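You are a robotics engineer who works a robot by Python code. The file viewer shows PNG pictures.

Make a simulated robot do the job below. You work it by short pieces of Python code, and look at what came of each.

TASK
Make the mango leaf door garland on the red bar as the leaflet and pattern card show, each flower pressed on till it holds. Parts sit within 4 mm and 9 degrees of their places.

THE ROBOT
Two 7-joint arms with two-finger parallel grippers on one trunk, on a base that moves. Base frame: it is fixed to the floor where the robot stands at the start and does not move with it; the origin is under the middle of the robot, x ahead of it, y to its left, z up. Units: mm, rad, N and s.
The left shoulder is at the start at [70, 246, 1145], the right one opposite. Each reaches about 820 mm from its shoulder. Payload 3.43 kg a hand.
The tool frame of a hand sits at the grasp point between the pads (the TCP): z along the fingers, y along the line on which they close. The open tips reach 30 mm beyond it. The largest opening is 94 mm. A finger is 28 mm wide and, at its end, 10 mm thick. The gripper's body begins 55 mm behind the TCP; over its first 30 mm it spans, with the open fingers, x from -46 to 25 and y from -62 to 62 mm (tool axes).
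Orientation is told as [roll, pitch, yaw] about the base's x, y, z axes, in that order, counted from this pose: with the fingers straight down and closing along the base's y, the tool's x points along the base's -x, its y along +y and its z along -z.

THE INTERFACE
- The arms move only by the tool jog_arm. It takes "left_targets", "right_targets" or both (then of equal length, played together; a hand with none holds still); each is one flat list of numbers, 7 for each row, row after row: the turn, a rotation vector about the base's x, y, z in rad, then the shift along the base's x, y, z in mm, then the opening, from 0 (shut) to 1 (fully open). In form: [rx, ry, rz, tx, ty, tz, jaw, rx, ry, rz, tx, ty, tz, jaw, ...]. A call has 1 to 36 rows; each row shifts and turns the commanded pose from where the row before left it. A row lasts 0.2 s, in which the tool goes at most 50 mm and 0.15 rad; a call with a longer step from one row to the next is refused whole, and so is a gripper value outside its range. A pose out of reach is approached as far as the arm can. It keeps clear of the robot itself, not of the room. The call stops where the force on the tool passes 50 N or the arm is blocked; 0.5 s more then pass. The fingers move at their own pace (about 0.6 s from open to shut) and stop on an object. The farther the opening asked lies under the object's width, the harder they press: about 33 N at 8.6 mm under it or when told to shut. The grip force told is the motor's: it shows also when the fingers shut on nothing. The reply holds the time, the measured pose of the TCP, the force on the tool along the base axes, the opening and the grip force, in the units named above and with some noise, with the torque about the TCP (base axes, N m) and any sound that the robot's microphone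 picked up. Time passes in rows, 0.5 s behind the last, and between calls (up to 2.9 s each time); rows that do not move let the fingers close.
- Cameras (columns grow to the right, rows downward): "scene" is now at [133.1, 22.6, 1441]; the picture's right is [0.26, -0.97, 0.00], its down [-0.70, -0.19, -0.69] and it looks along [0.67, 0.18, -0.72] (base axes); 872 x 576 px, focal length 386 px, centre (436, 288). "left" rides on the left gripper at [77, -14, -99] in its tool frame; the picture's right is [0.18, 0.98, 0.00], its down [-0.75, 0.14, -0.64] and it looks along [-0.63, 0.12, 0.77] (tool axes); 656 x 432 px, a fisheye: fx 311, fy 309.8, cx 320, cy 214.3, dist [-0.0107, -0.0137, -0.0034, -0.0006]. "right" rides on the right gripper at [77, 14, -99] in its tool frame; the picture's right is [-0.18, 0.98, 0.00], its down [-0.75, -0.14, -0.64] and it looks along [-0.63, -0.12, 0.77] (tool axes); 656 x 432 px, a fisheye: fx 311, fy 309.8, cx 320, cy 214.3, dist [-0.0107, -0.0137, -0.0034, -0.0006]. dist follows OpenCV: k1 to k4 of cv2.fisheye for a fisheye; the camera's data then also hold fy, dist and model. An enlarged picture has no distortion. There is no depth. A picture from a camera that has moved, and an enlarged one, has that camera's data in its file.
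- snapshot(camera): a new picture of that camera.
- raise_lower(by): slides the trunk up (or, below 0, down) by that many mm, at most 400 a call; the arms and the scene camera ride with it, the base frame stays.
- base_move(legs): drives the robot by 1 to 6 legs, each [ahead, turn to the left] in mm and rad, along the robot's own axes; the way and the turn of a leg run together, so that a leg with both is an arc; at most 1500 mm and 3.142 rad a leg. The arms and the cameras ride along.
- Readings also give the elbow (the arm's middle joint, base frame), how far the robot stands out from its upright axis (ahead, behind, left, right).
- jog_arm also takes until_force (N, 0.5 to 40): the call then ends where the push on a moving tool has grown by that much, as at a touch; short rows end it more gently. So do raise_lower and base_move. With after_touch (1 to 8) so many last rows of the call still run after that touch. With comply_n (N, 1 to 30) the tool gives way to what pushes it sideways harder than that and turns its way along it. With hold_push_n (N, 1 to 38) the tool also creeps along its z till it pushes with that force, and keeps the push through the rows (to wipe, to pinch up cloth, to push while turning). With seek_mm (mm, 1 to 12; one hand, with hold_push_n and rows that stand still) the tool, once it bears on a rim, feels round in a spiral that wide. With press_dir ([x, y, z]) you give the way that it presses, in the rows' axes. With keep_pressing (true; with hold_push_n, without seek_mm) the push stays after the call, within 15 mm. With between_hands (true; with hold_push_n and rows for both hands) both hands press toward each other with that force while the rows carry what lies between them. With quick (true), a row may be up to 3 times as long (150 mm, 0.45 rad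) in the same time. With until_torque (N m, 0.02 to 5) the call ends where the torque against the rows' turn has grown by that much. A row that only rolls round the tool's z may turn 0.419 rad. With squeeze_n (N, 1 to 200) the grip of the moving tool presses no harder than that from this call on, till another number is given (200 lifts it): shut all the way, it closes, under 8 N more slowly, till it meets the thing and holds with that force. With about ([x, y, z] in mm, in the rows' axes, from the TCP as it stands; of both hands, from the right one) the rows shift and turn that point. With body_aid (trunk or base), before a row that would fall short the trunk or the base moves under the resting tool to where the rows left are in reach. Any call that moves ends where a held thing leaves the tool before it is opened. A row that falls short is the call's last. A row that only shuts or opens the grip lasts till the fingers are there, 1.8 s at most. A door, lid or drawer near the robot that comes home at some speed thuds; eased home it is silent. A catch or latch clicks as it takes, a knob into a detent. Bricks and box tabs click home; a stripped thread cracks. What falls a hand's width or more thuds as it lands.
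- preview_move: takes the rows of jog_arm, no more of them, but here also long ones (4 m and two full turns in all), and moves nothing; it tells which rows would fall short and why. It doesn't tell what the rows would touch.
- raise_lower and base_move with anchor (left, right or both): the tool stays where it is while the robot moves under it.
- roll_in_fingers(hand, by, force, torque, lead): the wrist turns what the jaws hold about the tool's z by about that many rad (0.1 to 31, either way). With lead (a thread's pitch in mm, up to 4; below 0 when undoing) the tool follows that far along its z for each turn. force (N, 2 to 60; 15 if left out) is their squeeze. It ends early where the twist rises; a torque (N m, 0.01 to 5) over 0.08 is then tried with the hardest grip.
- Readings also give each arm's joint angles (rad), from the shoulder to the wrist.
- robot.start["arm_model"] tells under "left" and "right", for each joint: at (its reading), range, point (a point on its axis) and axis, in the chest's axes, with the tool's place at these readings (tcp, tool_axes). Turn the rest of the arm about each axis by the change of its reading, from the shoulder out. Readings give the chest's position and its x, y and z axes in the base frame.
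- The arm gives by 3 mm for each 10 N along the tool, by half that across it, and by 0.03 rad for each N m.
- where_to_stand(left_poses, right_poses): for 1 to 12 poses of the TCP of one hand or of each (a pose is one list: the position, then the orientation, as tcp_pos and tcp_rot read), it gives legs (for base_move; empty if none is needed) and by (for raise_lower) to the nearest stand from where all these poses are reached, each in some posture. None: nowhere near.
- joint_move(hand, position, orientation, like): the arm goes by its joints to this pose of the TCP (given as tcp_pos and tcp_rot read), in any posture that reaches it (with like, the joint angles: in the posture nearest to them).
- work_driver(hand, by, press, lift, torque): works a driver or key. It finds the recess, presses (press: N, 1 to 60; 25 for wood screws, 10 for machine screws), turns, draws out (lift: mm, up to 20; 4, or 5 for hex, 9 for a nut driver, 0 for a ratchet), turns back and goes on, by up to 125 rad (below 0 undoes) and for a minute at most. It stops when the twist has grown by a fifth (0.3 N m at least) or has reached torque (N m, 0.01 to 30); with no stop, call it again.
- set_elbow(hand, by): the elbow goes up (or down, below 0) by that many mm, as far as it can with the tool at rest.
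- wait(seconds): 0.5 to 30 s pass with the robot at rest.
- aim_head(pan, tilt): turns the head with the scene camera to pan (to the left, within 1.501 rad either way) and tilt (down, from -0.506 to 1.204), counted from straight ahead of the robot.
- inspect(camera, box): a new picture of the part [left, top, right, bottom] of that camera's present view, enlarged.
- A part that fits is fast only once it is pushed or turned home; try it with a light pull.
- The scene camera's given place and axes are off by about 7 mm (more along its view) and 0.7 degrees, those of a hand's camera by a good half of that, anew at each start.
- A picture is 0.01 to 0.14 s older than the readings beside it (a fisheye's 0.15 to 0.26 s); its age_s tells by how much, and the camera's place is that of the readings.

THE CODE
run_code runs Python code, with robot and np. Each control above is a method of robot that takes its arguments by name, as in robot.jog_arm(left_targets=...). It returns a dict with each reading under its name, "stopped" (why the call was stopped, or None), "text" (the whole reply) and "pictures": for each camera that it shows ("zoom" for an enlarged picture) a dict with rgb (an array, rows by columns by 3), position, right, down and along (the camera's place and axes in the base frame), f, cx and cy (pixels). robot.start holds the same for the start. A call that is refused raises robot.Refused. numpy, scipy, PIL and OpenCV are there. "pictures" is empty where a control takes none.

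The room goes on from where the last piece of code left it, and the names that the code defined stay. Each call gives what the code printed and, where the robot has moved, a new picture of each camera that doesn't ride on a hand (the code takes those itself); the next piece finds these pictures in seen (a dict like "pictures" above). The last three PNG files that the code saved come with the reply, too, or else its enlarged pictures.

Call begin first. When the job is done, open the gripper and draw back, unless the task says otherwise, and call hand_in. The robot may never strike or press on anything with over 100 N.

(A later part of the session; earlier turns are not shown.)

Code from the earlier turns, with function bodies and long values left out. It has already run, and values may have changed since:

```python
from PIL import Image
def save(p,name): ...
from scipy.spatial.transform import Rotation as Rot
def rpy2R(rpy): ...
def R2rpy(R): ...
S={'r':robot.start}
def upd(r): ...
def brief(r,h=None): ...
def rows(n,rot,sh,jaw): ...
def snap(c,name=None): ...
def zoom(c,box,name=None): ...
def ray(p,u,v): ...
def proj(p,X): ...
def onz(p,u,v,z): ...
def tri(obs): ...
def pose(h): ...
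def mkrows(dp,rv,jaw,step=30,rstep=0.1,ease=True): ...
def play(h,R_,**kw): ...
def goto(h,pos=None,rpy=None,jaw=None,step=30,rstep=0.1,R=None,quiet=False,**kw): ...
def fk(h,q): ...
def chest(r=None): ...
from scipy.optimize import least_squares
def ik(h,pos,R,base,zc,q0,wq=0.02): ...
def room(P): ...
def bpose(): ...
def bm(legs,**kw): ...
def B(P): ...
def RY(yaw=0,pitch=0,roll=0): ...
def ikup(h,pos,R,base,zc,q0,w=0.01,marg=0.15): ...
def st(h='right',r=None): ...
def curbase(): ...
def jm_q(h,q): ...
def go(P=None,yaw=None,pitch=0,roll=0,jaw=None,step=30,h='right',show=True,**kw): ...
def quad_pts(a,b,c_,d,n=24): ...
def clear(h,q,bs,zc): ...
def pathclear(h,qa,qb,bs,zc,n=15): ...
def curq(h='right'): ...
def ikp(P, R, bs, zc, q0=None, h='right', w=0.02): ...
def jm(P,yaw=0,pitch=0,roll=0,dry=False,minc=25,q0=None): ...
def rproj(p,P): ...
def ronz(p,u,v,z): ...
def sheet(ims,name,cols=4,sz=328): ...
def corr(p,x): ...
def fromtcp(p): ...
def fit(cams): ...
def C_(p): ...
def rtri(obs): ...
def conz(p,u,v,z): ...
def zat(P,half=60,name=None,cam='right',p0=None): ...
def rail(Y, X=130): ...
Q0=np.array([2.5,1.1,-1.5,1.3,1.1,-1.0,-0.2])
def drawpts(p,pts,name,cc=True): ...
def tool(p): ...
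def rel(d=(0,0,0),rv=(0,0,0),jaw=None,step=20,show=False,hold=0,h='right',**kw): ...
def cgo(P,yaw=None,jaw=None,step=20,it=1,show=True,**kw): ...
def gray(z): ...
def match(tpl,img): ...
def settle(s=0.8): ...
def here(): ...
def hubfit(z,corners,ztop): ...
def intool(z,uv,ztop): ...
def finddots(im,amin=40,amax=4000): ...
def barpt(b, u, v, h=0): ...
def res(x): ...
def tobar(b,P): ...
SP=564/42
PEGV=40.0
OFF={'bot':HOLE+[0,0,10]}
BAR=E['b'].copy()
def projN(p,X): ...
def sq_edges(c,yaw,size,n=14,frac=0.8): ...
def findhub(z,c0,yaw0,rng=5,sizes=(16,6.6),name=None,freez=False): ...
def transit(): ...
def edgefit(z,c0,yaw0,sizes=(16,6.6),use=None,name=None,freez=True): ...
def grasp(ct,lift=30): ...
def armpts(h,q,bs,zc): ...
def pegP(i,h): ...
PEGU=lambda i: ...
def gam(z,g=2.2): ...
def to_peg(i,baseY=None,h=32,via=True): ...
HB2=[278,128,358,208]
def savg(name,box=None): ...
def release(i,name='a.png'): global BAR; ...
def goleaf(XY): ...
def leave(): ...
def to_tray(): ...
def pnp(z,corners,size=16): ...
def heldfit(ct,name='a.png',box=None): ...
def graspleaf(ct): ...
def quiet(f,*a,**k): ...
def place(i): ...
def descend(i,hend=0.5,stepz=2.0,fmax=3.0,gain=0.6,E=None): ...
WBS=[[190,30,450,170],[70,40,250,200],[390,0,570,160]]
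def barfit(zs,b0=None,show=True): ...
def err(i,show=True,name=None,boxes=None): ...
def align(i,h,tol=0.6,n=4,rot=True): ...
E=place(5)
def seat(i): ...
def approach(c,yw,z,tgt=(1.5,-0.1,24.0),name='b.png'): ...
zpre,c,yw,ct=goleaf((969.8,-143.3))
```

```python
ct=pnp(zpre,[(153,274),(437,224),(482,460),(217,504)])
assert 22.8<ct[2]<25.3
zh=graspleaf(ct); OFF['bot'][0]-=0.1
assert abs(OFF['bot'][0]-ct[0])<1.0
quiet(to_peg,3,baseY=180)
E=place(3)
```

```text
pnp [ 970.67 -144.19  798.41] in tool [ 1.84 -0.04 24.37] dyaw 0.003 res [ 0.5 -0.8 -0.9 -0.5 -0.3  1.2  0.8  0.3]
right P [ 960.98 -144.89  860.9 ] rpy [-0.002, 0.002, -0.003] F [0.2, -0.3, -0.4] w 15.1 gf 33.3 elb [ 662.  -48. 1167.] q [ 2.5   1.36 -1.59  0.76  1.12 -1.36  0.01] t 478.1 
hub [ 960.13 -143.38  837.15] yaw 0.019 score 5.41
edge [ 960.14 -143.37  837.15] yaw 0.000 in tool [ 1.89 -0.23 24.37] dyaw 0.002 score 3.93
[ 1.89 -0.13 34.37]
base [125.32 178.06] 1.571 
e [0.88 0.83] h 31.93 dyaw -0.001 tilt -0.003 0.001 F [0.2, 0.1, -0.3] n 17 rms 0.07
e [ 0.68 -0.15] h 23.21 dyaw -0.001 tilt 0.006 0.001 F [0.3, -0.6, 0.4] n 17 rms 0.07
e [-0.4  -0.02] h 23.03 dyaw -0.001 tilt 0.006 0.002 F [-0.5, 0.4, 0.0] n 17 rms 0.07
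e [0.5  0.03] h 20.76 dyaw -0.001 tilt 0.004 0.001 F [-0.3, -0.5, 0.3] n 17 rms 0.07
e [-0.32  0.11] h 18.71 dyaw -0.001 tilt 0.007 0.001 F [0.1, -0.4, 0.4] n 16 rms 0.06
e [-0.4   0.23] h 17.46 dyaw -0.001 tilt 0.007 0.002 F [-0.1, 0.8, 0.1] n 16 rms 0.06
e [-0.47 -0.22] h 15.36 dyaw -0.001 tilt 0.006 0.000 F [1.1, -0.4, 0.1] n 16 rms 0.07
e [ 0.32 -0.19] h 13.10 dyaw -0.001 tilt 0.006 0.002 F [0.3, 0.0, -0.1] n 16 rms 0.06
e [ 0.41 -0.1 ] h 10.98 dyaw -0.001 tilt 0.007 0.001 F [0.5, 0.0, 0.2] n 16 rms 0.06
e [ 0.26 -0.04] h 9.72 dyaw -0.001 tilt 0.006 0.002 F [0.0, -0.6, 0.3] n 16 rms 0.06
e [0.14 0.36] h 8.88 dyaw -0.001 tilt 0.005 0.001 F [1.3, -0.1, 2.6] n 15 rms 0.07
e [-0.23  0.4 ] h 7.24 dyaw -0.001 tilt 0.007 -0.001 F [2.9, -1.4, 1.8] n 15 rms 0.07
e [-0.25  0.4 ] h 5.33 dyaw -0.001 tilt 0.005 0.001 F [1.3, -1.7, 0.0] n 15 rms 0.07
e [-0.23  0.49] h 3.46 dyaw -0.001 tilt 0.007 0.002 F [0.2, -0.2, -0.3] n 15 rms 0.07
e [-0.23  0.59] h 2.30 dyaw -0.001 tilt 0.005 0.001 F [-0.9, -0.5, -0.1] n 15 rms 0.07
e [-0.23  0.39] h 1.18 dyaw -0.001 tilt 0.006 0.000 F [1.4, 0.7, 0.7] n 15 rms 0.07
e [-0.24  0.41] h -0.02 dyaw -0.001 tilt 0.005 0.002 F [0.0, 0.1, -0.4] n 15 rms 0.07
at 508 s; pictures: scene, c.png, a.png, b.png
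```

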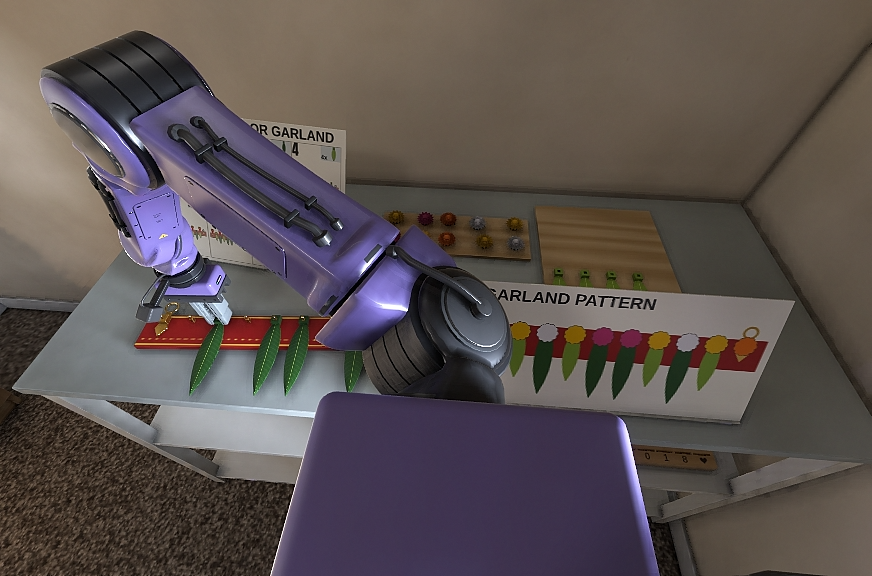

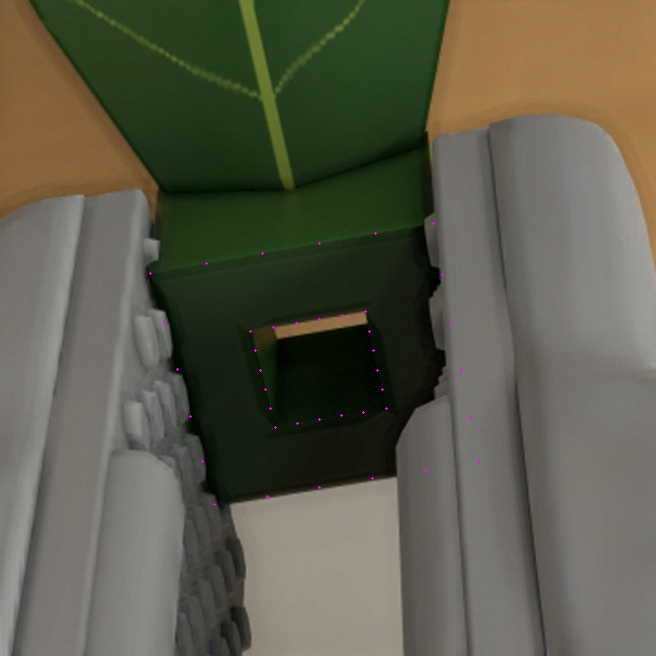

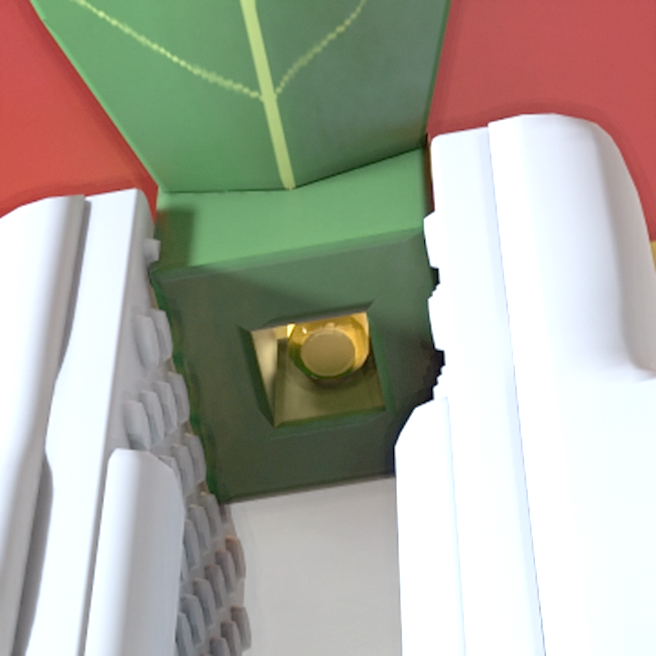

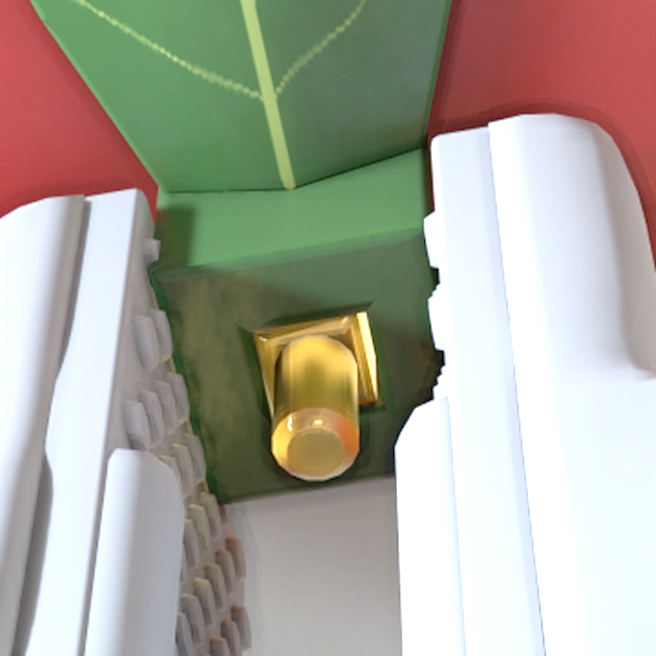

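```python
seat(3); release(3)
quiet(leave)
jm((770,-60,920),q0=Q0)
P0,Rt,p=here(); zl=zat((740,-60,800),130,p0=p); Image.fromarray(gam(zl)).save('b.png'); save(p,'c.png')
```

```text
e [-0.22  0.41] h -0.28 dyaw -0.001 tilt 0.006 0.004 F [0.5, -1.1, 2.8] n 15 rms 0.07
right P [588.93 685.64 866.2 ] rpy [0.007, 0.005, 0.065] F [0.6, -0.3, -0.6] w 30.9 gf 0.1 elb [ 480.  474. 1295.] q [ 2.27  0.35 -0.3   1.53  0.25 -0.81  1.23] t 512.4 
e [-0.16  0.59] h 39.48 dyaw -0.001 tilt 0.005 0.003 F [0.0, 0.6, 1.0] n 18 rms 0.07
base [ 125.19 -127.47] 1.5693 
jm q [ 2.52  0.57 -1.52  1.96  1.14 -0.94 -0.4 ] e 0.0 elb [ 553.   77. 1327.] {'card': 88, 'cardback': 98, 'leaflet': 438, 'back': 162, 'side': 319, 'tcpz': 920}
right P [770.42 -59.22 919.6 ] rpy [0.003, -0.001, -0.003] F [-0.1, -0.6, 0.0] w 30.9 gf 0.0 elb [ 556.   82. 1321.] q [ 2.49  0.57 -1.52  1.96  1.18 -0.96 -0.41] t 522.0
at 523 s; pictures: scene, a.png, b.png, c.png
```

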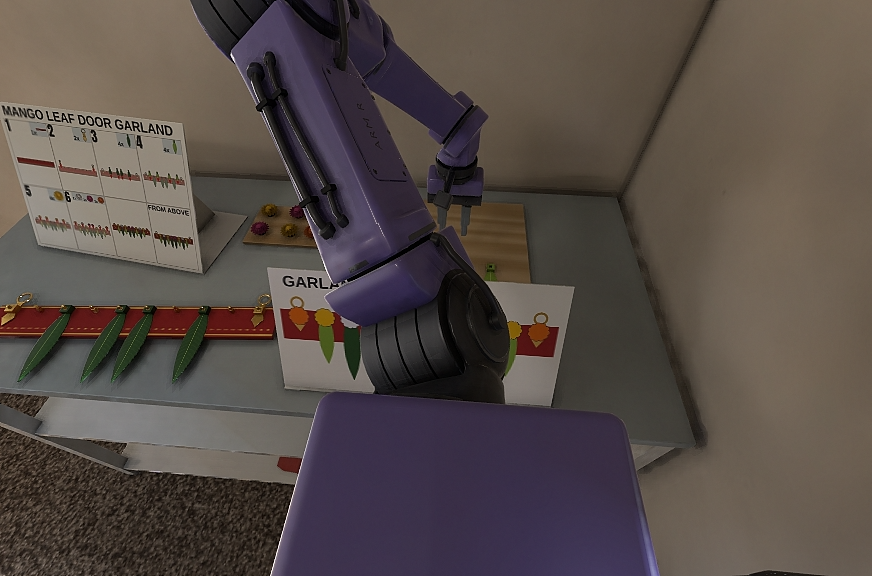

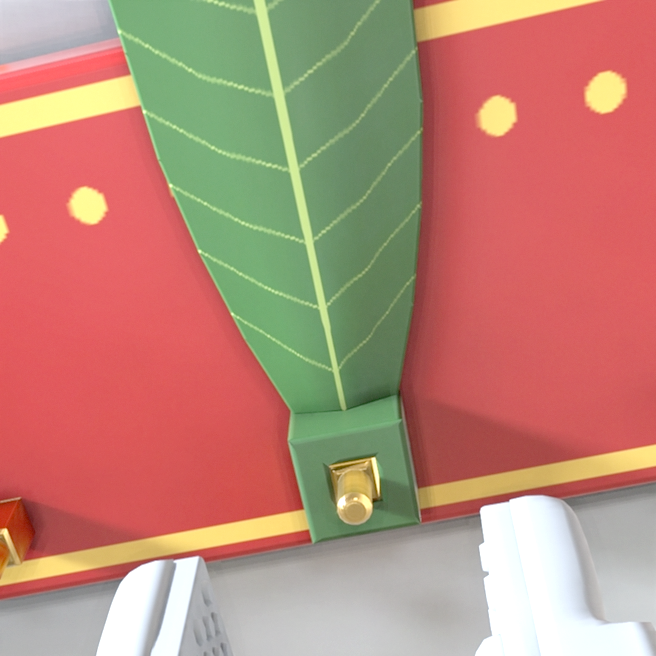

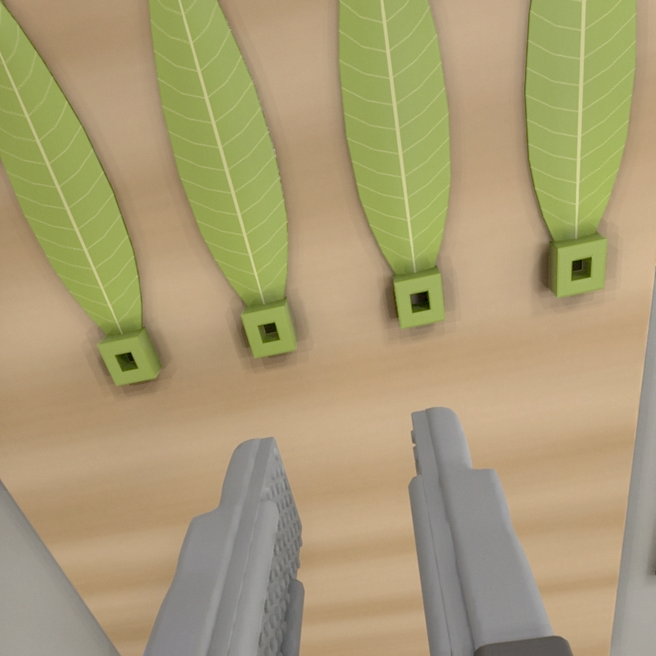

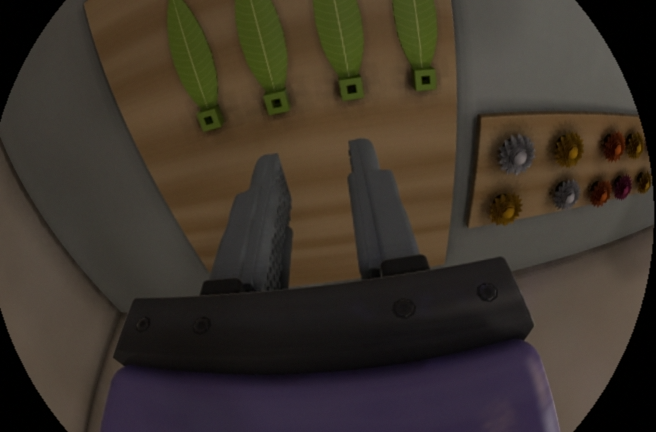

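```python
LL=[conz(zl,*uv,800.5)[:2] for uv in [(125,361),(268,332),(419,301),(581,267)]]; print(LL)
def goleaf(XY):
    dark=XY[0]>900
    jm((XY[0]-(24 if dark else 0),XY[1],865),q0=Q0)
    P0,Rt,p=here(); z=zat((*XY,801),40,p0=p)
    c,yw=findhub(z,np.array([*XY,800.5]),0,rng=4)
    return approach(c,yw,z)
zpre,c,yw,ct=goleaf(LL[0])
```

```text
[array([ 761.2 , -145.06]), array([761.18, -89.87]), array([761.03, -34.99]), array([760.64,  20.27])]
jm q [ 2.54  0.82 -1.63  1.92  1.3  -0.88 -0.75] e 0.0 elb [ 605.   39. 1289.] {'card': 73, 'cardback': 72, 'leaflet': 437, 'back': 222, 'side': 275, 'tcpz': 865}
right P [ 760.   -144.95  865.3 ] rpy [0.005, -0.001, -0.001] F [0.4, 0.3, 0.4] w 30.9 gf 0.1 elb [ 604.   32. 1290.] q [ 2.58  0.82 -1.65  1.92  1.27 -0.86 -0.74] t 523.9 
hub [ 761.66 -144.8   800.5 ] yaw -0.000 score 6.53
hub [ 763.29 -145.03  799.6 ] yaw 0.007 score 5.63
[ 1.   -0.03 34.45]
hub [ 763.21 -143.12  799.6 ] yaw 0.003 score 5.78
[ 1.35 -0.08 25.21]
hub [ 762.06 -144.57  799.6 ] yaw -0.002 score 6.42
[ 2.24 -0.2  22.84]
hub [ 763.58 -145.21  799.6 ] yaw 0.000 score 5.25
[ 0.45 -0.44 25.26]
right P [ 763.99 -144.67  823.9 ] rpy [0.0, -0.001, 0.01] F [-0.2, -0.7, -1.4] w 30.9 gf 0.0 elb [ 621.   20. 1270.] q [ 2.58  0.93 -1.58  1.86  1.27 -0.76 -0.79] t 531.5
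at 531 s; pictures: scene, b.png
```

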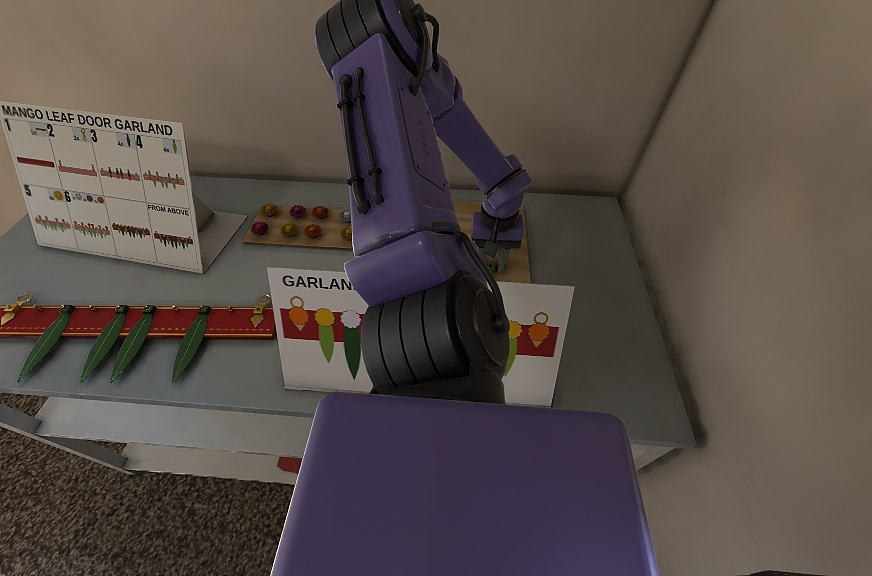

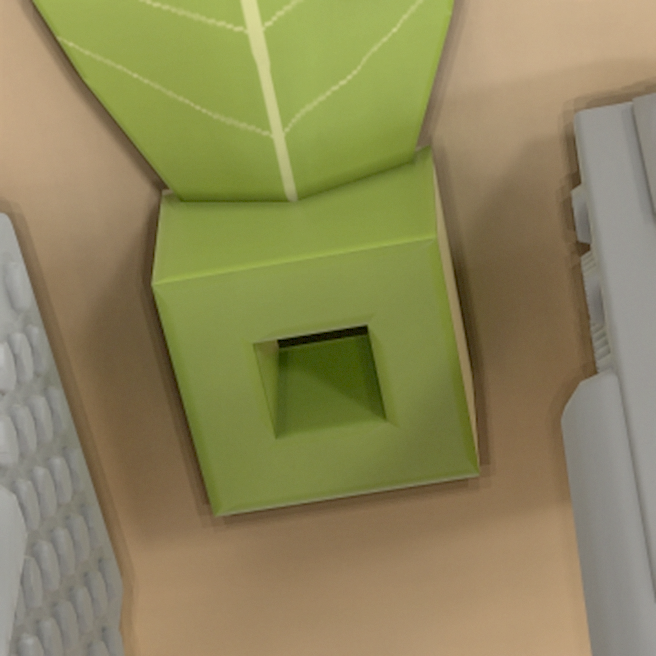

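```python
def graspleaf(ct):
    r=rel(jaw=0.0,hold=2); r=rel((0,0,12),step=6); r=rel((0,0,25),step=10,show=True)
    z,ct2=heldfit(ct,'c.png'); OFF['bot']=np.array([ct2[0],-0.13,ct2[2]+10]); print(OFF['bot']); return z
def doleaf(corners,i,baseY):
    ct=pnp(zpre,corners)
    assert 22.6<ct[2]<25.5
    zh=graspleaf(ct)
    assert abs(OFF['bot'][0]-ct[0])<1.0
    OFF['bot'][0]+=0.5
    quiet(to_peg,i,baseY=baseY)
    return place(i)
E=doleaf([(152,286),(436,237),(480,476),(216,517)],9,None)
```

```text
pnp [ 762.43 -144.93  801.49] in tool [ 1.59 -0.15 23.37] dyaw -0.002 res [-0.   0.   0.1  0.7  0.5 -0.8 -0.6  0.1]
right P [ 764.76 -144.22  860.2 ] rpy [0.0, -0.001, 0.01] F [0.6, 0.5, 0.6] w 15.1 gf 33.1 elb [ 607.   30. 1289.] q [ 2.58  0.84 -1.64  1.9   1.25 -0.85 -0.73] t 534.9 
hub [ 762.07 -145.5   838.31] yaw -0.010 score 5.13
edge [ 762.07 -145.5   838.31] yaw 0.004 in tool [ 1.57 -0.14 23.37] dyaw -0.004 score 4.07
[ 1.57 -0.13 33.37]
e [ 0.   -0.92] h 32.12 dyaw 0.000 tilt 0.003 0.003 F [-0.4, 0.4, 0.1] n 11 rms 0.07
e [ 0.72 -0.63] h 23.51 dyaw 0.001 tilt -0.004 -0.003 F [0.7, 0.0, -0.5] n 10 rms 0.08
e [-0.35 -0.55] h 23.41 dyaw 0.000 tilt -0.003 -0.004 F [-0.7, 0.0, -0.5] n 11 rms 0.07
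e [0.53 0.55] h 21.16 dyaw 0.000 tilt -0.004 -0.003 F [0.4, -0.4, -0.3] n 11 rms 0.07
e [0.2  0.15] h 19.13 dyaw 0.000 tilt -0.004 -0.003 F [1.1, -0.8, -0.5] n 11 rms 0.08
e [0.22 0.33] h 16.94 dyaw 0.000 tilt -0.003 -0.000 F [0.7, 0.2, -0.4] n 11 rms 0.07
e [ 0.01 -0.16] h 14.96 dyaw 0.001 tilt -0.005 -0.003 F [-0.4, 0.0, 0.2] n 11 rms 0.07
e [-0.11 -0.06] h 13.74 dyaw 0.000 tilt -0.005 -0.002 F [-0.3, 0.3, 0.4] n 11 rms 0.07
e [-0.21  0.02] h 11.55 dyaw 0.000 tilt -0.004 -0.004 F [0.7, -0.2, 0.6] n 11 rms 0.08
e [-0.3   0.14] h 10.26 dyaw 0.000 tilt -0.005 -0.003 F [-0.3, 0.2, 0.2] n 11 rms 0.07
e [0.28 0.02] h 8.32 dyaw 0.000 tilt -0.006 -0.001 F [0.1, -0.3, -0.7] n 11 rms 0.08
e [0.18 0.02] h 7.13 dyaw 0.000 tilt -0.002 -0.003 F [-0.5, -0.4, 0.1] n 11 rms 0.07
e [0.04 0.02] h 5.94 dyaw 0.000 tilt -0.005 -0.003 F [0.1, 0.4, -0.3] n 11 rms 0.07
e [0.37 0.03] h 3.94 dyaw 0.000 tilt -0.005 -0.001 F [-0.5, 0.3, 0.0] n 11 rms 0.07
e [0.21 0.02] h 2.75 dyaw 0.000 tilt -0.004 -0.001 F [-0.2, -0.1, 0.3] n 11 rms 0.08
e [0.05 0.02] h 1.68 dyaw 0.000 tilt -0.004 -0.003 F [-0.3, 0.7, 1.0] n 11 rms 0.07
e [ 0.02 -0.02] h 0.40 dyaw 0.000 tilt -0.002 0.003 F [0.7, -1.0, 2.5] n 11 rms 0.07
at 564 s; pictures: scene, c.png, a.png, b.png
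```

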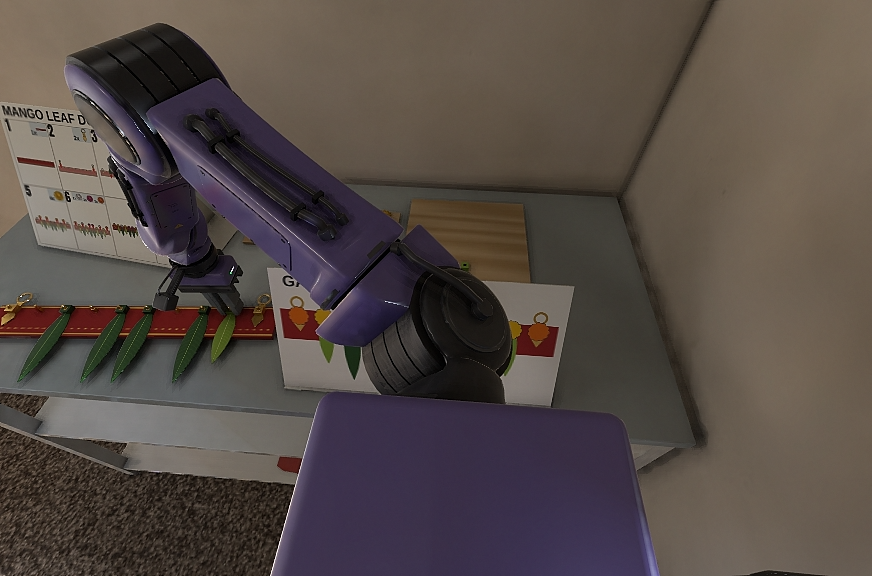

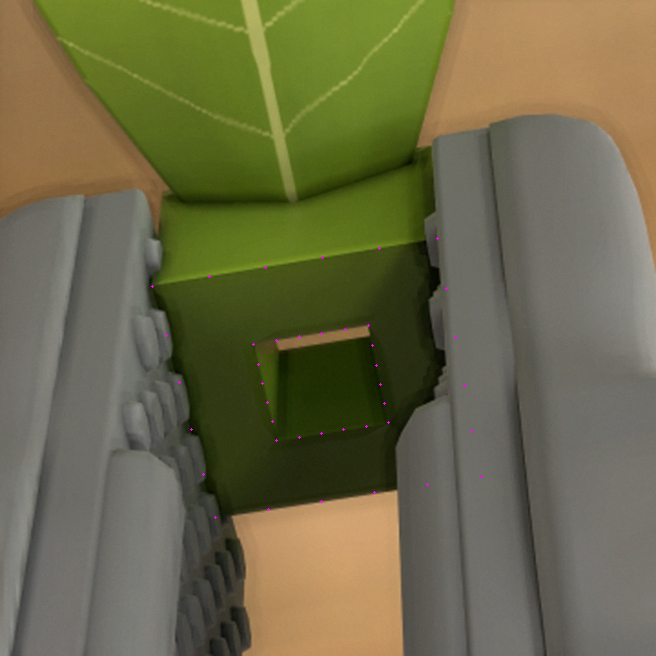

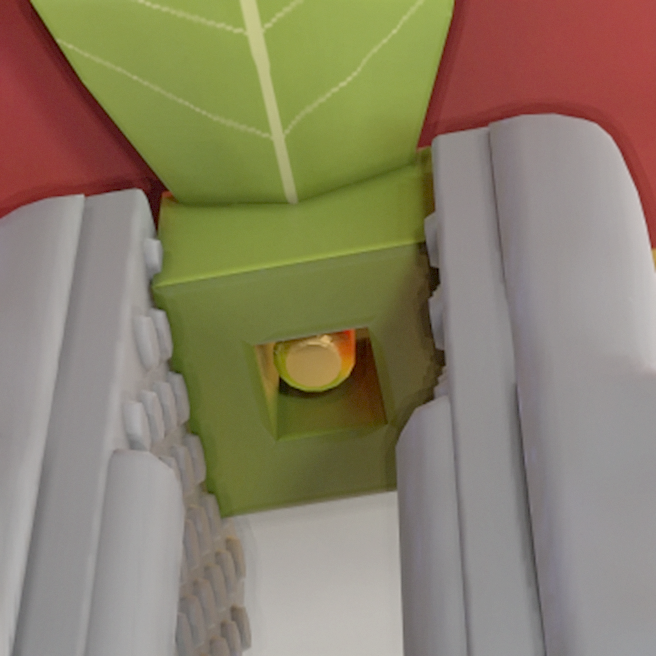

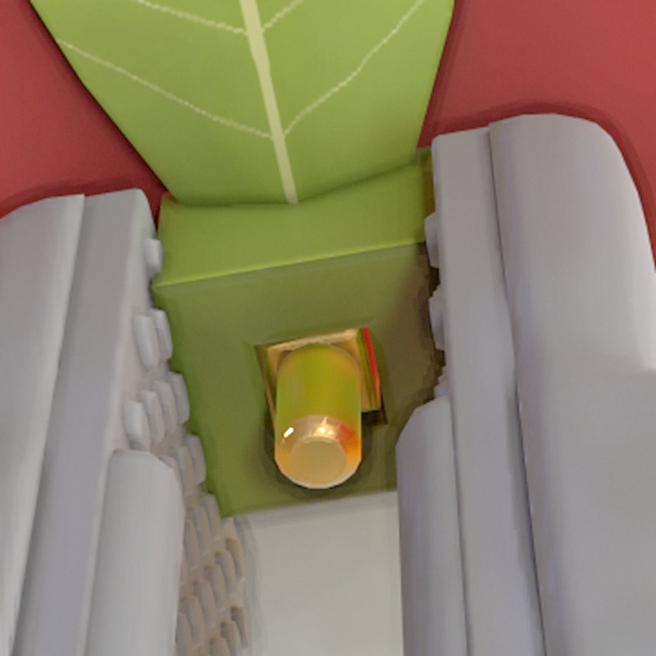

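```python
seat(9); release(9)
quiet(leave)
zpre,c,yw,ct=quiet(goleaf,LL[1]); print(ct)
```

```text
right P [611.5  361.92 866.6 ] rpy [-0.002, 0.001, 0.066] F [0.3, 0.0, 0.1] w 30.8 gf 0.0 elb [ 493.  155. 1294.] q [ 2.29  0.4  -0.34  1.53  0.22 -0.81  1.19] t 566.6 
e [0.45 0.37] h 39.61 dyaw 0.000 tilt -0.003 0.001 F [0.6, 0.2, 0.6] n 12 rms 0.06
[ 1.78  0.42 24.38]
at 581 s; pictures: scene, a.png, b.png
```

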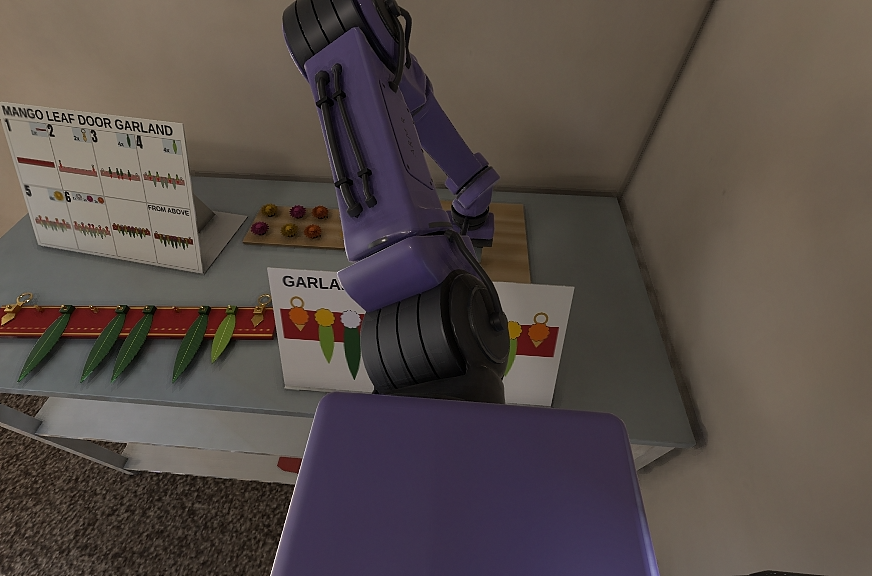

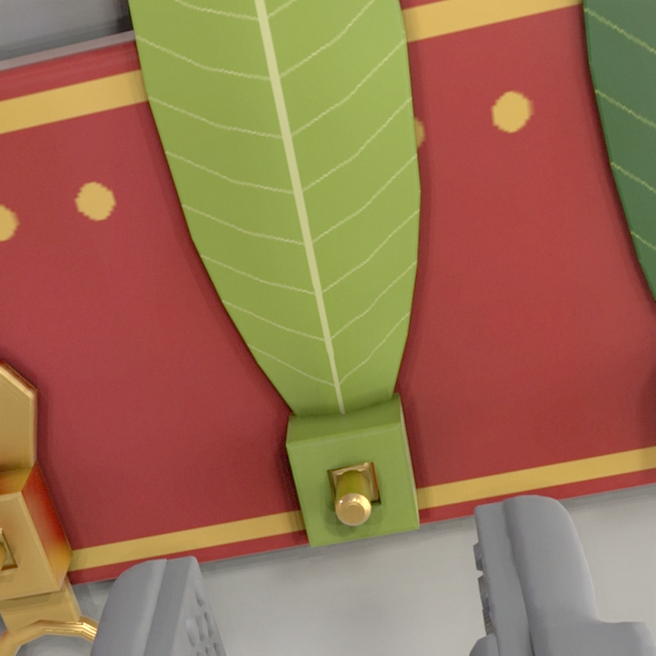

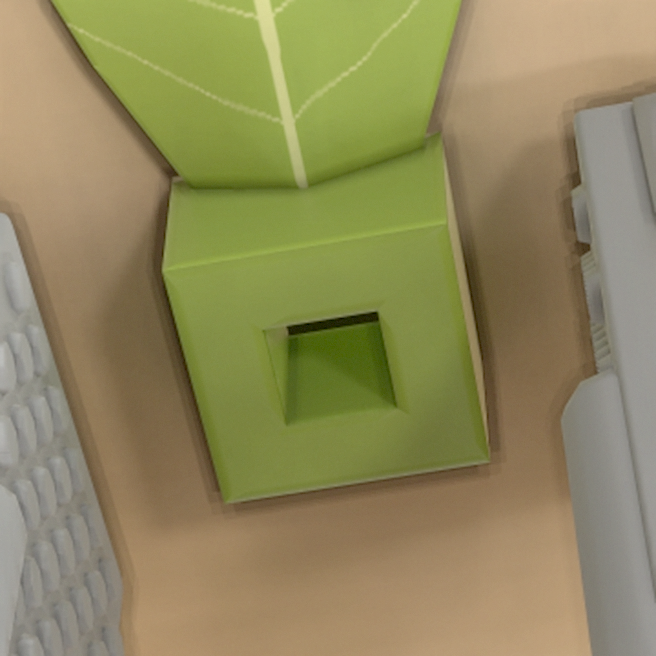

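```python
E=doleaf([(163,271),(447,223),(490,462),(227,503)],7,None)
```

```text
pnp [762.69 -90.97 799.81] in tool [ 1.92  0.54 24.17] dyaw -0.002 res [ 0.4  0.5  0.1  0.2  0.6 -0.8 -1.1  0.1]
right P [764.69 -88.09 861.6 ] rpy [0.007, 0.001, 0.004] F [0.2, 0.7, -0.5] w 15.2 gf 33.1 elb [ 591.   52. 1300.] q [ 2.54  0.75 -1.5   1.93  1.19 -0.8  -0.6 ] t 584.0 
hub [763.33 -90.63 837.59] yaw 0.003 score 5.27
edge [763.33 -90.67 837.59] yaw 0.002 in tool [ 1.88 -0.16 24.17] dyaw -0.004 score 4.00
[ 1.88 -0.13 34.17]
e [ 0.86 -0.38] h 31.36 dyaw -0.001 tilt -0.003 0.003 F [0.3, -0.6, -0.6] n 13 rms 0.08
e [-0.19  0.49] h 23.21 dyaw -0.000 tilt 0.003 -0.003 F [0.9, -0.4, 0.0] n 13 rms 0.07
e [0.12 0.63] h 21.00 dyaw -0.000 tilt 0.001 -0.004 F [-1.1, -0.1, -0.1] n 13 rms 0.07
e [ 0.49 -0.25] h 19.77 dyaw -0.000 tilt 0.002 -0.004 F [0.3, -0.1, -0.4] n 13 rms 0.07
e [0.2  0.04] h 17.13 dyaw -0.000 tilt 0.001 -0.003 F [-0.6, 0.4, 0.7] n 13 rms 0.08
e [0.07 0.19] h 15.06 dyaw -0.000 tilt 0.001 -0.003 F [-0.1, 0.1, -0.1] n 13 rms 0.08
e [-0.05 -0.77] h 13.80 dyaw -0.000 tilt 0.002 -0.003 F [-0.1, -0.9, -0.2] n 13 rms 0.07
e [-0.19  0.33] h 11.58 dyaw -0.000 tilt 0.002 -0.002 F [-0.6, 1.1, 0.0] n 13 rms 0.07
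e [0.2 0.4] h 10.51 dyaw -0.000 tilt 0.001 -0.004 F [-0.2, -0.2, 0.1] n 12 rms 0.07
e [0.12 0.31] h 9.44 dyaw -0.000 tilt 0.003 -0.003 F [0.0, 0.5, -0.2] n 12 rms 0.07
e [ 0.15 -0.36] h 6.95 dyaw -0.000 tilt 0.002 -0.002 F [0.9, 0.9, -0.6] n 11 rms 0.08
e [-0.04 -0.35] h 5.70 dyaw -0.000 tilt 0.003 -0.001 F [-0.1, 0.3, 1.3] n 11 rms 0.09
e [-0.11 -0.23] h 4.50 dyaw -0.000 tilt 0.002 -0.003 F [-0.5, -0.5, 0.1] n 11 rms 0.08
e [-0.26 -0.03] h 3.22 dyaw -0.000 tilt 0.002 -0.003 F [0.2, -0.3, 0.5] n 11 rms 0.08
e [-0.27  0.1 ] h 1.38 dyaw -0.000 tilt 0.002 -0.004 F [-0.6, -1.0, 0.2] n 11 rms 0.08
e [-0.27  0.13] h 0.34 dyaw -0.000 tilt 0.003 -0.003 F [0.3, -0.4, 0.9] n 11 rms 0.07
at 611 s; pictures: scene, c.png, a.png, b.png
```

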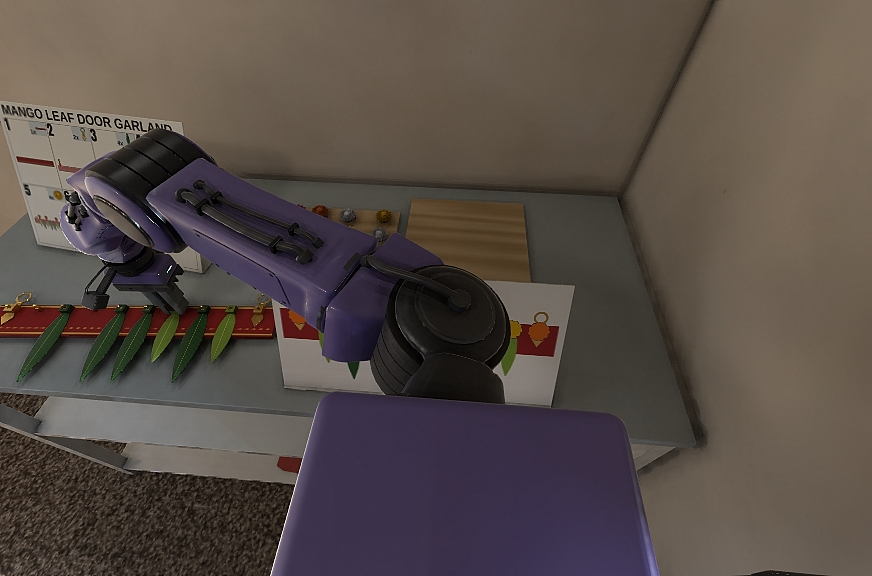

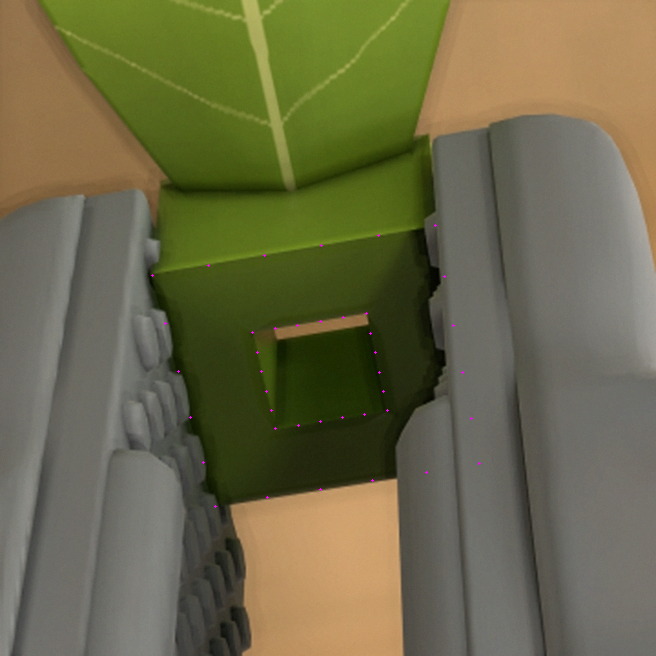

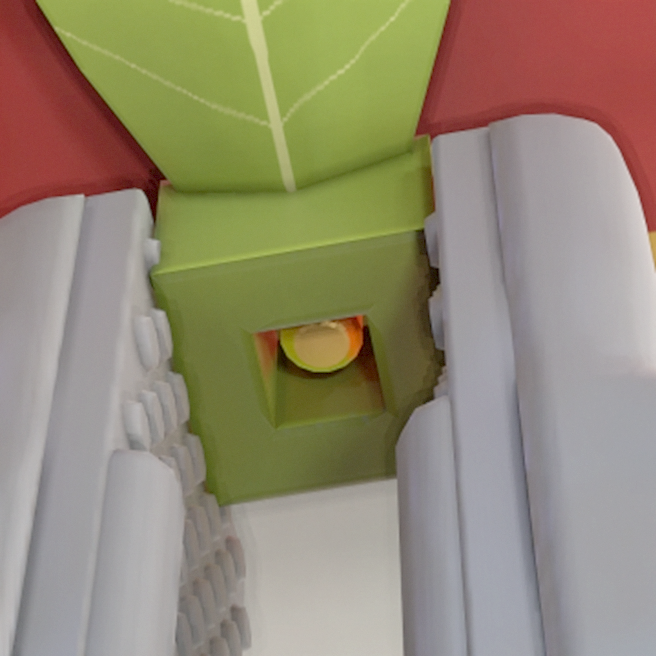

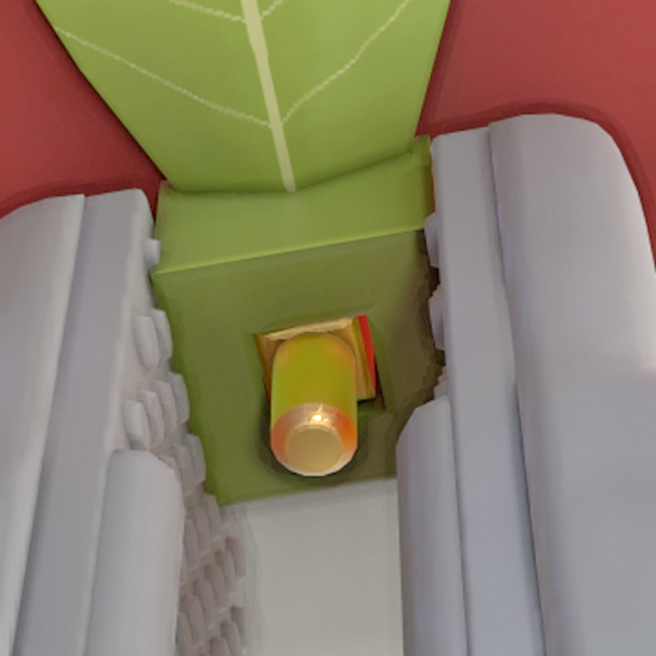

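```python
seat(7); release(7)
quiet(leave)
zpre,c,yw,ct=quiet(goleaf,LL[2]); print(ct)
```

```text
e [-0.24 -0.38] h 0.24 dyaw -0.001 tilt 0.003 -0.001 F [2.2, -0.4, 2.3] n 11 rms 0.07
right P [602.97 470.89 866.5 ] rpy [0.004, -0.001, 0.068] F [-0.3, -0.8, -0.2] w 30.9 gf 0.1 elb [ 485.  200. 1219.] q [ 1.96  0.37 -0.18  0.95  0.35 -1.16  1.39] t 615.4 
e [-0.64  0.23] h 39.42 dyaw -0.000 tilt 0.001 -0.000 F [0.3, 0.3, -0.1] n 14 rms 0.08
[ 0.53 -0.04 24.45]
at 631 s; pictures: scene, a.png, b.png
```

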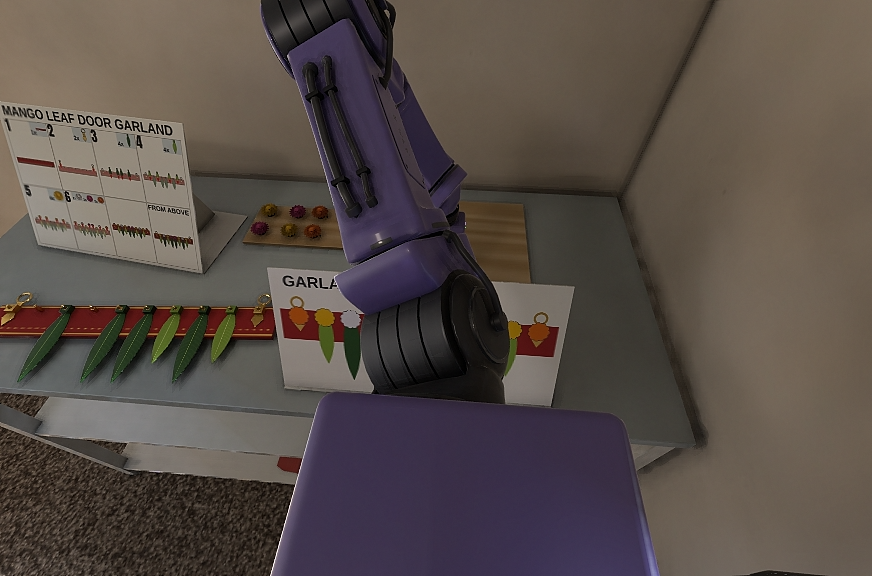

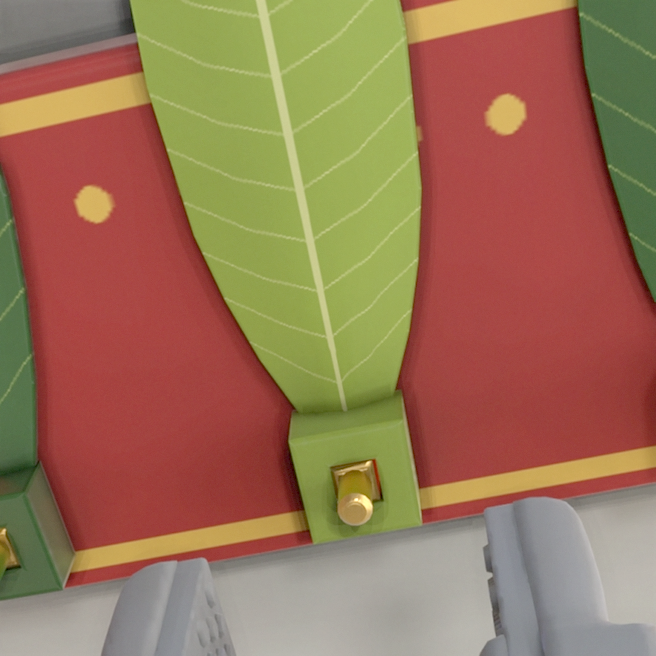

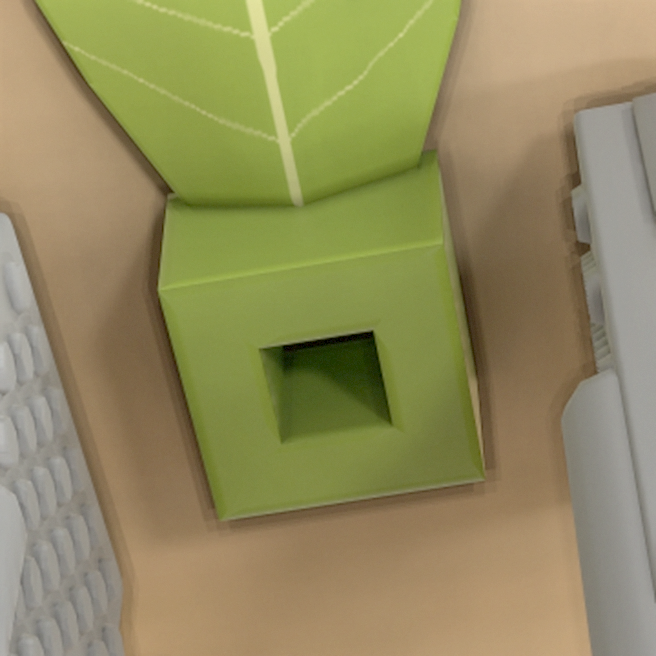

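```python
E=doleaf([(158,290),(443,242),(485,481),(221,521)],4,130)
```

```text
pnp [762.01 -34.96 801.07] in tool [ 1.47  0.17 22.98] dyaw -0.007 res [-0.   0.3  0.2  0.8  0.8 -1.2 -1.1 -0. ]
right P [764.6  -34.47 860.4 ] rpy [-0.001, -0.007, 0.009] F [0.2, 0.7, -1.3] w 15.2 gf 33.0 elb [ 577.   63. 1313.] q [ 2.55  0.68 -1.36  1.94  1.06 -0.71 -0.42] t 634.7 
hub [763.04 -35.74 838.07] yaw -0.006 score 4.99
edge [763.04 -35.79 838.07] yaw -0.003 in tool [ 1.35 -0.12 22.98] dyaw -0.010 score 3.96
[ 1.35 -0.13 32.98]
base [125.52 127.36] 1.5696 
e [1.71 1.5 ] h 32.32 dyaw -0.005 tilt 0.002 0.002 F [-0.6, 0.3, 0.9] n 13 rms 0.09
e [-0.43 -0.15] h 23.45 dyaw 0.003 tilt 0.000 0.004 F [0.1, 0.1, 0.6] n 13 rms 0.07
e [-0.01 -0.05] h 21.46 dyaw 0.003 tilt -0.000 -0.005 F [0.8, -0.2, -0.1] n 13 rms 0.08
e [0.1  0.25] h 18.59 dyaw 0.003 tilt -0.000 -0.006 F [-0.3, 0.2, -0.4] n 13 rms 0.07
e [ 0.07 -0.65] h 17.26 dyaw 0.003 tilt 0.000 -0.005 F [0.5, 0.3, -0.2] n 13 rms 0.07
e [-0.08  0.41] h 15.10 dyaw 0.003 tilt -0.001 -0.005 F [0.8, 0.3, -0.2] n 13 rms 0.08
e [-0.25 -0.01] h 12.95 dyaw 0.004 tilt -0.003 -0.006 F [-1.1, 0.3, 0.2] n 13 rms 0.08
e [0.27 0.05] h 11.62 dyaw 0.003 tilt 0.000 -0.007 F [0.2, 0.3, 0.4] n 12 rms 0.06
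e [0.09 0.23] h 10.03 dyaw 0.003 tilt -0.001 -0.004 F [0.8, -0.5, -0.1] n 11 rms 0.08
e [-0.19  0.03] h 7.64 dyaw 0.004 tilt -0.000 -0.006 F [-1.1, -0.1, -0.9] n 11 rms 0.07
e [-0.2   0.04] h 6.64 dyaw 0.004 tilt -0.000 -0.005 F [-1.1, -1.0, 0.7] n 11 rms 0.08
e [-0.19  0.04] h 5.49 dyaw 0.004 tilt -0.001 -0.004 F [-0.7, -1.0, -0.1] n 11 rms 0.07
e [-0.17  0.03] h 3.25 dyaw 0.003 tilt -0.000 -0.005 F [-0.9, 0.0, -0.3] n 11 rms 0.08
e [-0.17  0.02] h 2.14 dyaw 0.003 tilt 0.000 -0.005 F [-0.4, -0.3, 0.3] n 11 rms 0.08
e [-0.19  0.03] h 0.56 dyaw 0.004 tilt -0.001 -0.005 F [0.2, -0.7, 1.0] n 11 rms 0.08
at 663 s; pictures: scene, c.png, a.png, b.png
```

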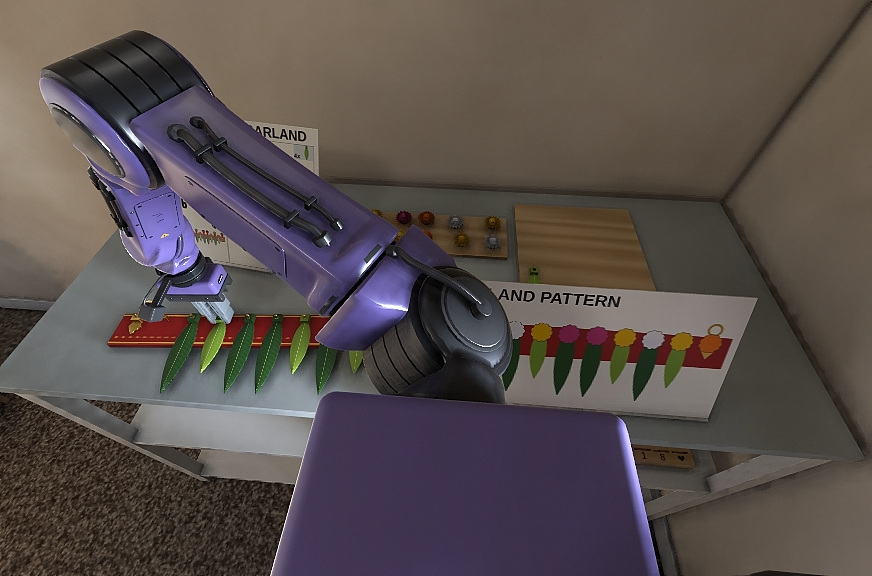

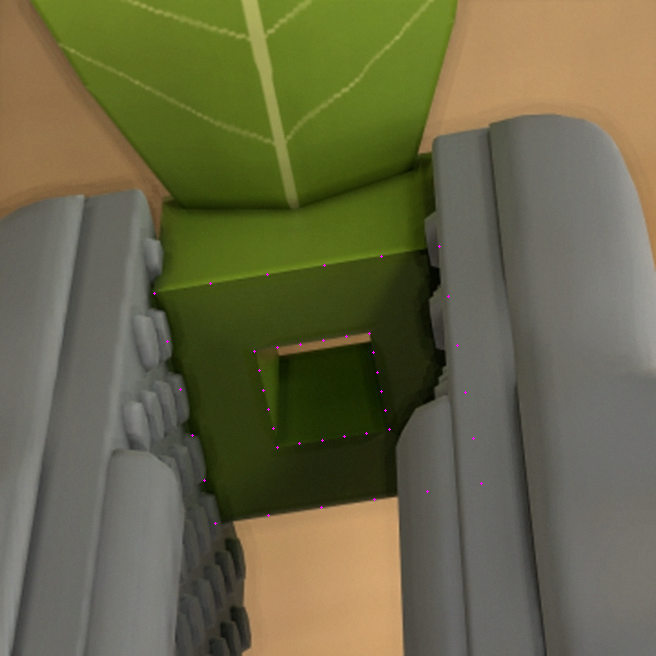

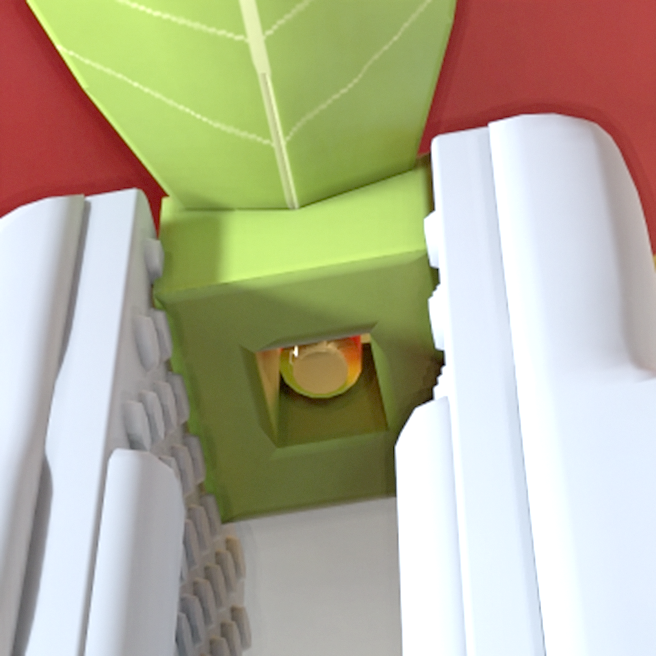

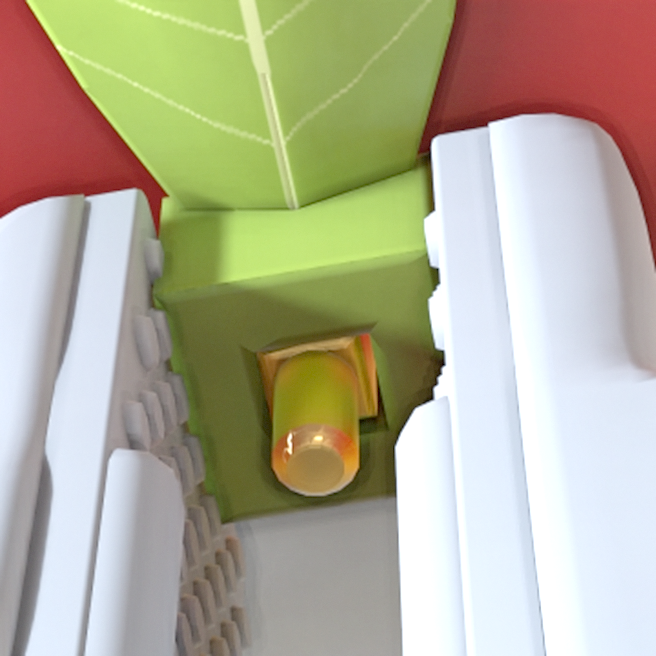

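```python
seat(4); release(4)
quiet(leave)
zpre,c,yw,ct=quiet(goleaf,LL[3]); print(ct)
```

```text
e [-0.19  0.03] h 0.54 dyaw 0.003 tilt -0.000 -0.005 F [0.7, -0.3, 2.9] n 11 rms 0.07
right P [591.87 631.51 866.  ] rpy [-0.001, -0.003, 0.07] F [0.0, 0.0, -0.4] w 31.4 gf 0.1 elb [ 481.  421. 1295.] q [ 2.27  0.35 -0.31  1.53  0.24 -0.81  1.23] t 667.1 
e [-0.4   0.62] h 39.90 dyaw 0.003 tilt -0.001 -0.003 F [1.1, -0.2, 0.1] n 14 rms 0.07
base [ 126.41 -130.7 ] 1.5697 
[ 1.14  0.31 24.57]
at 683 s; pictures: scene, a.png, b.png
```

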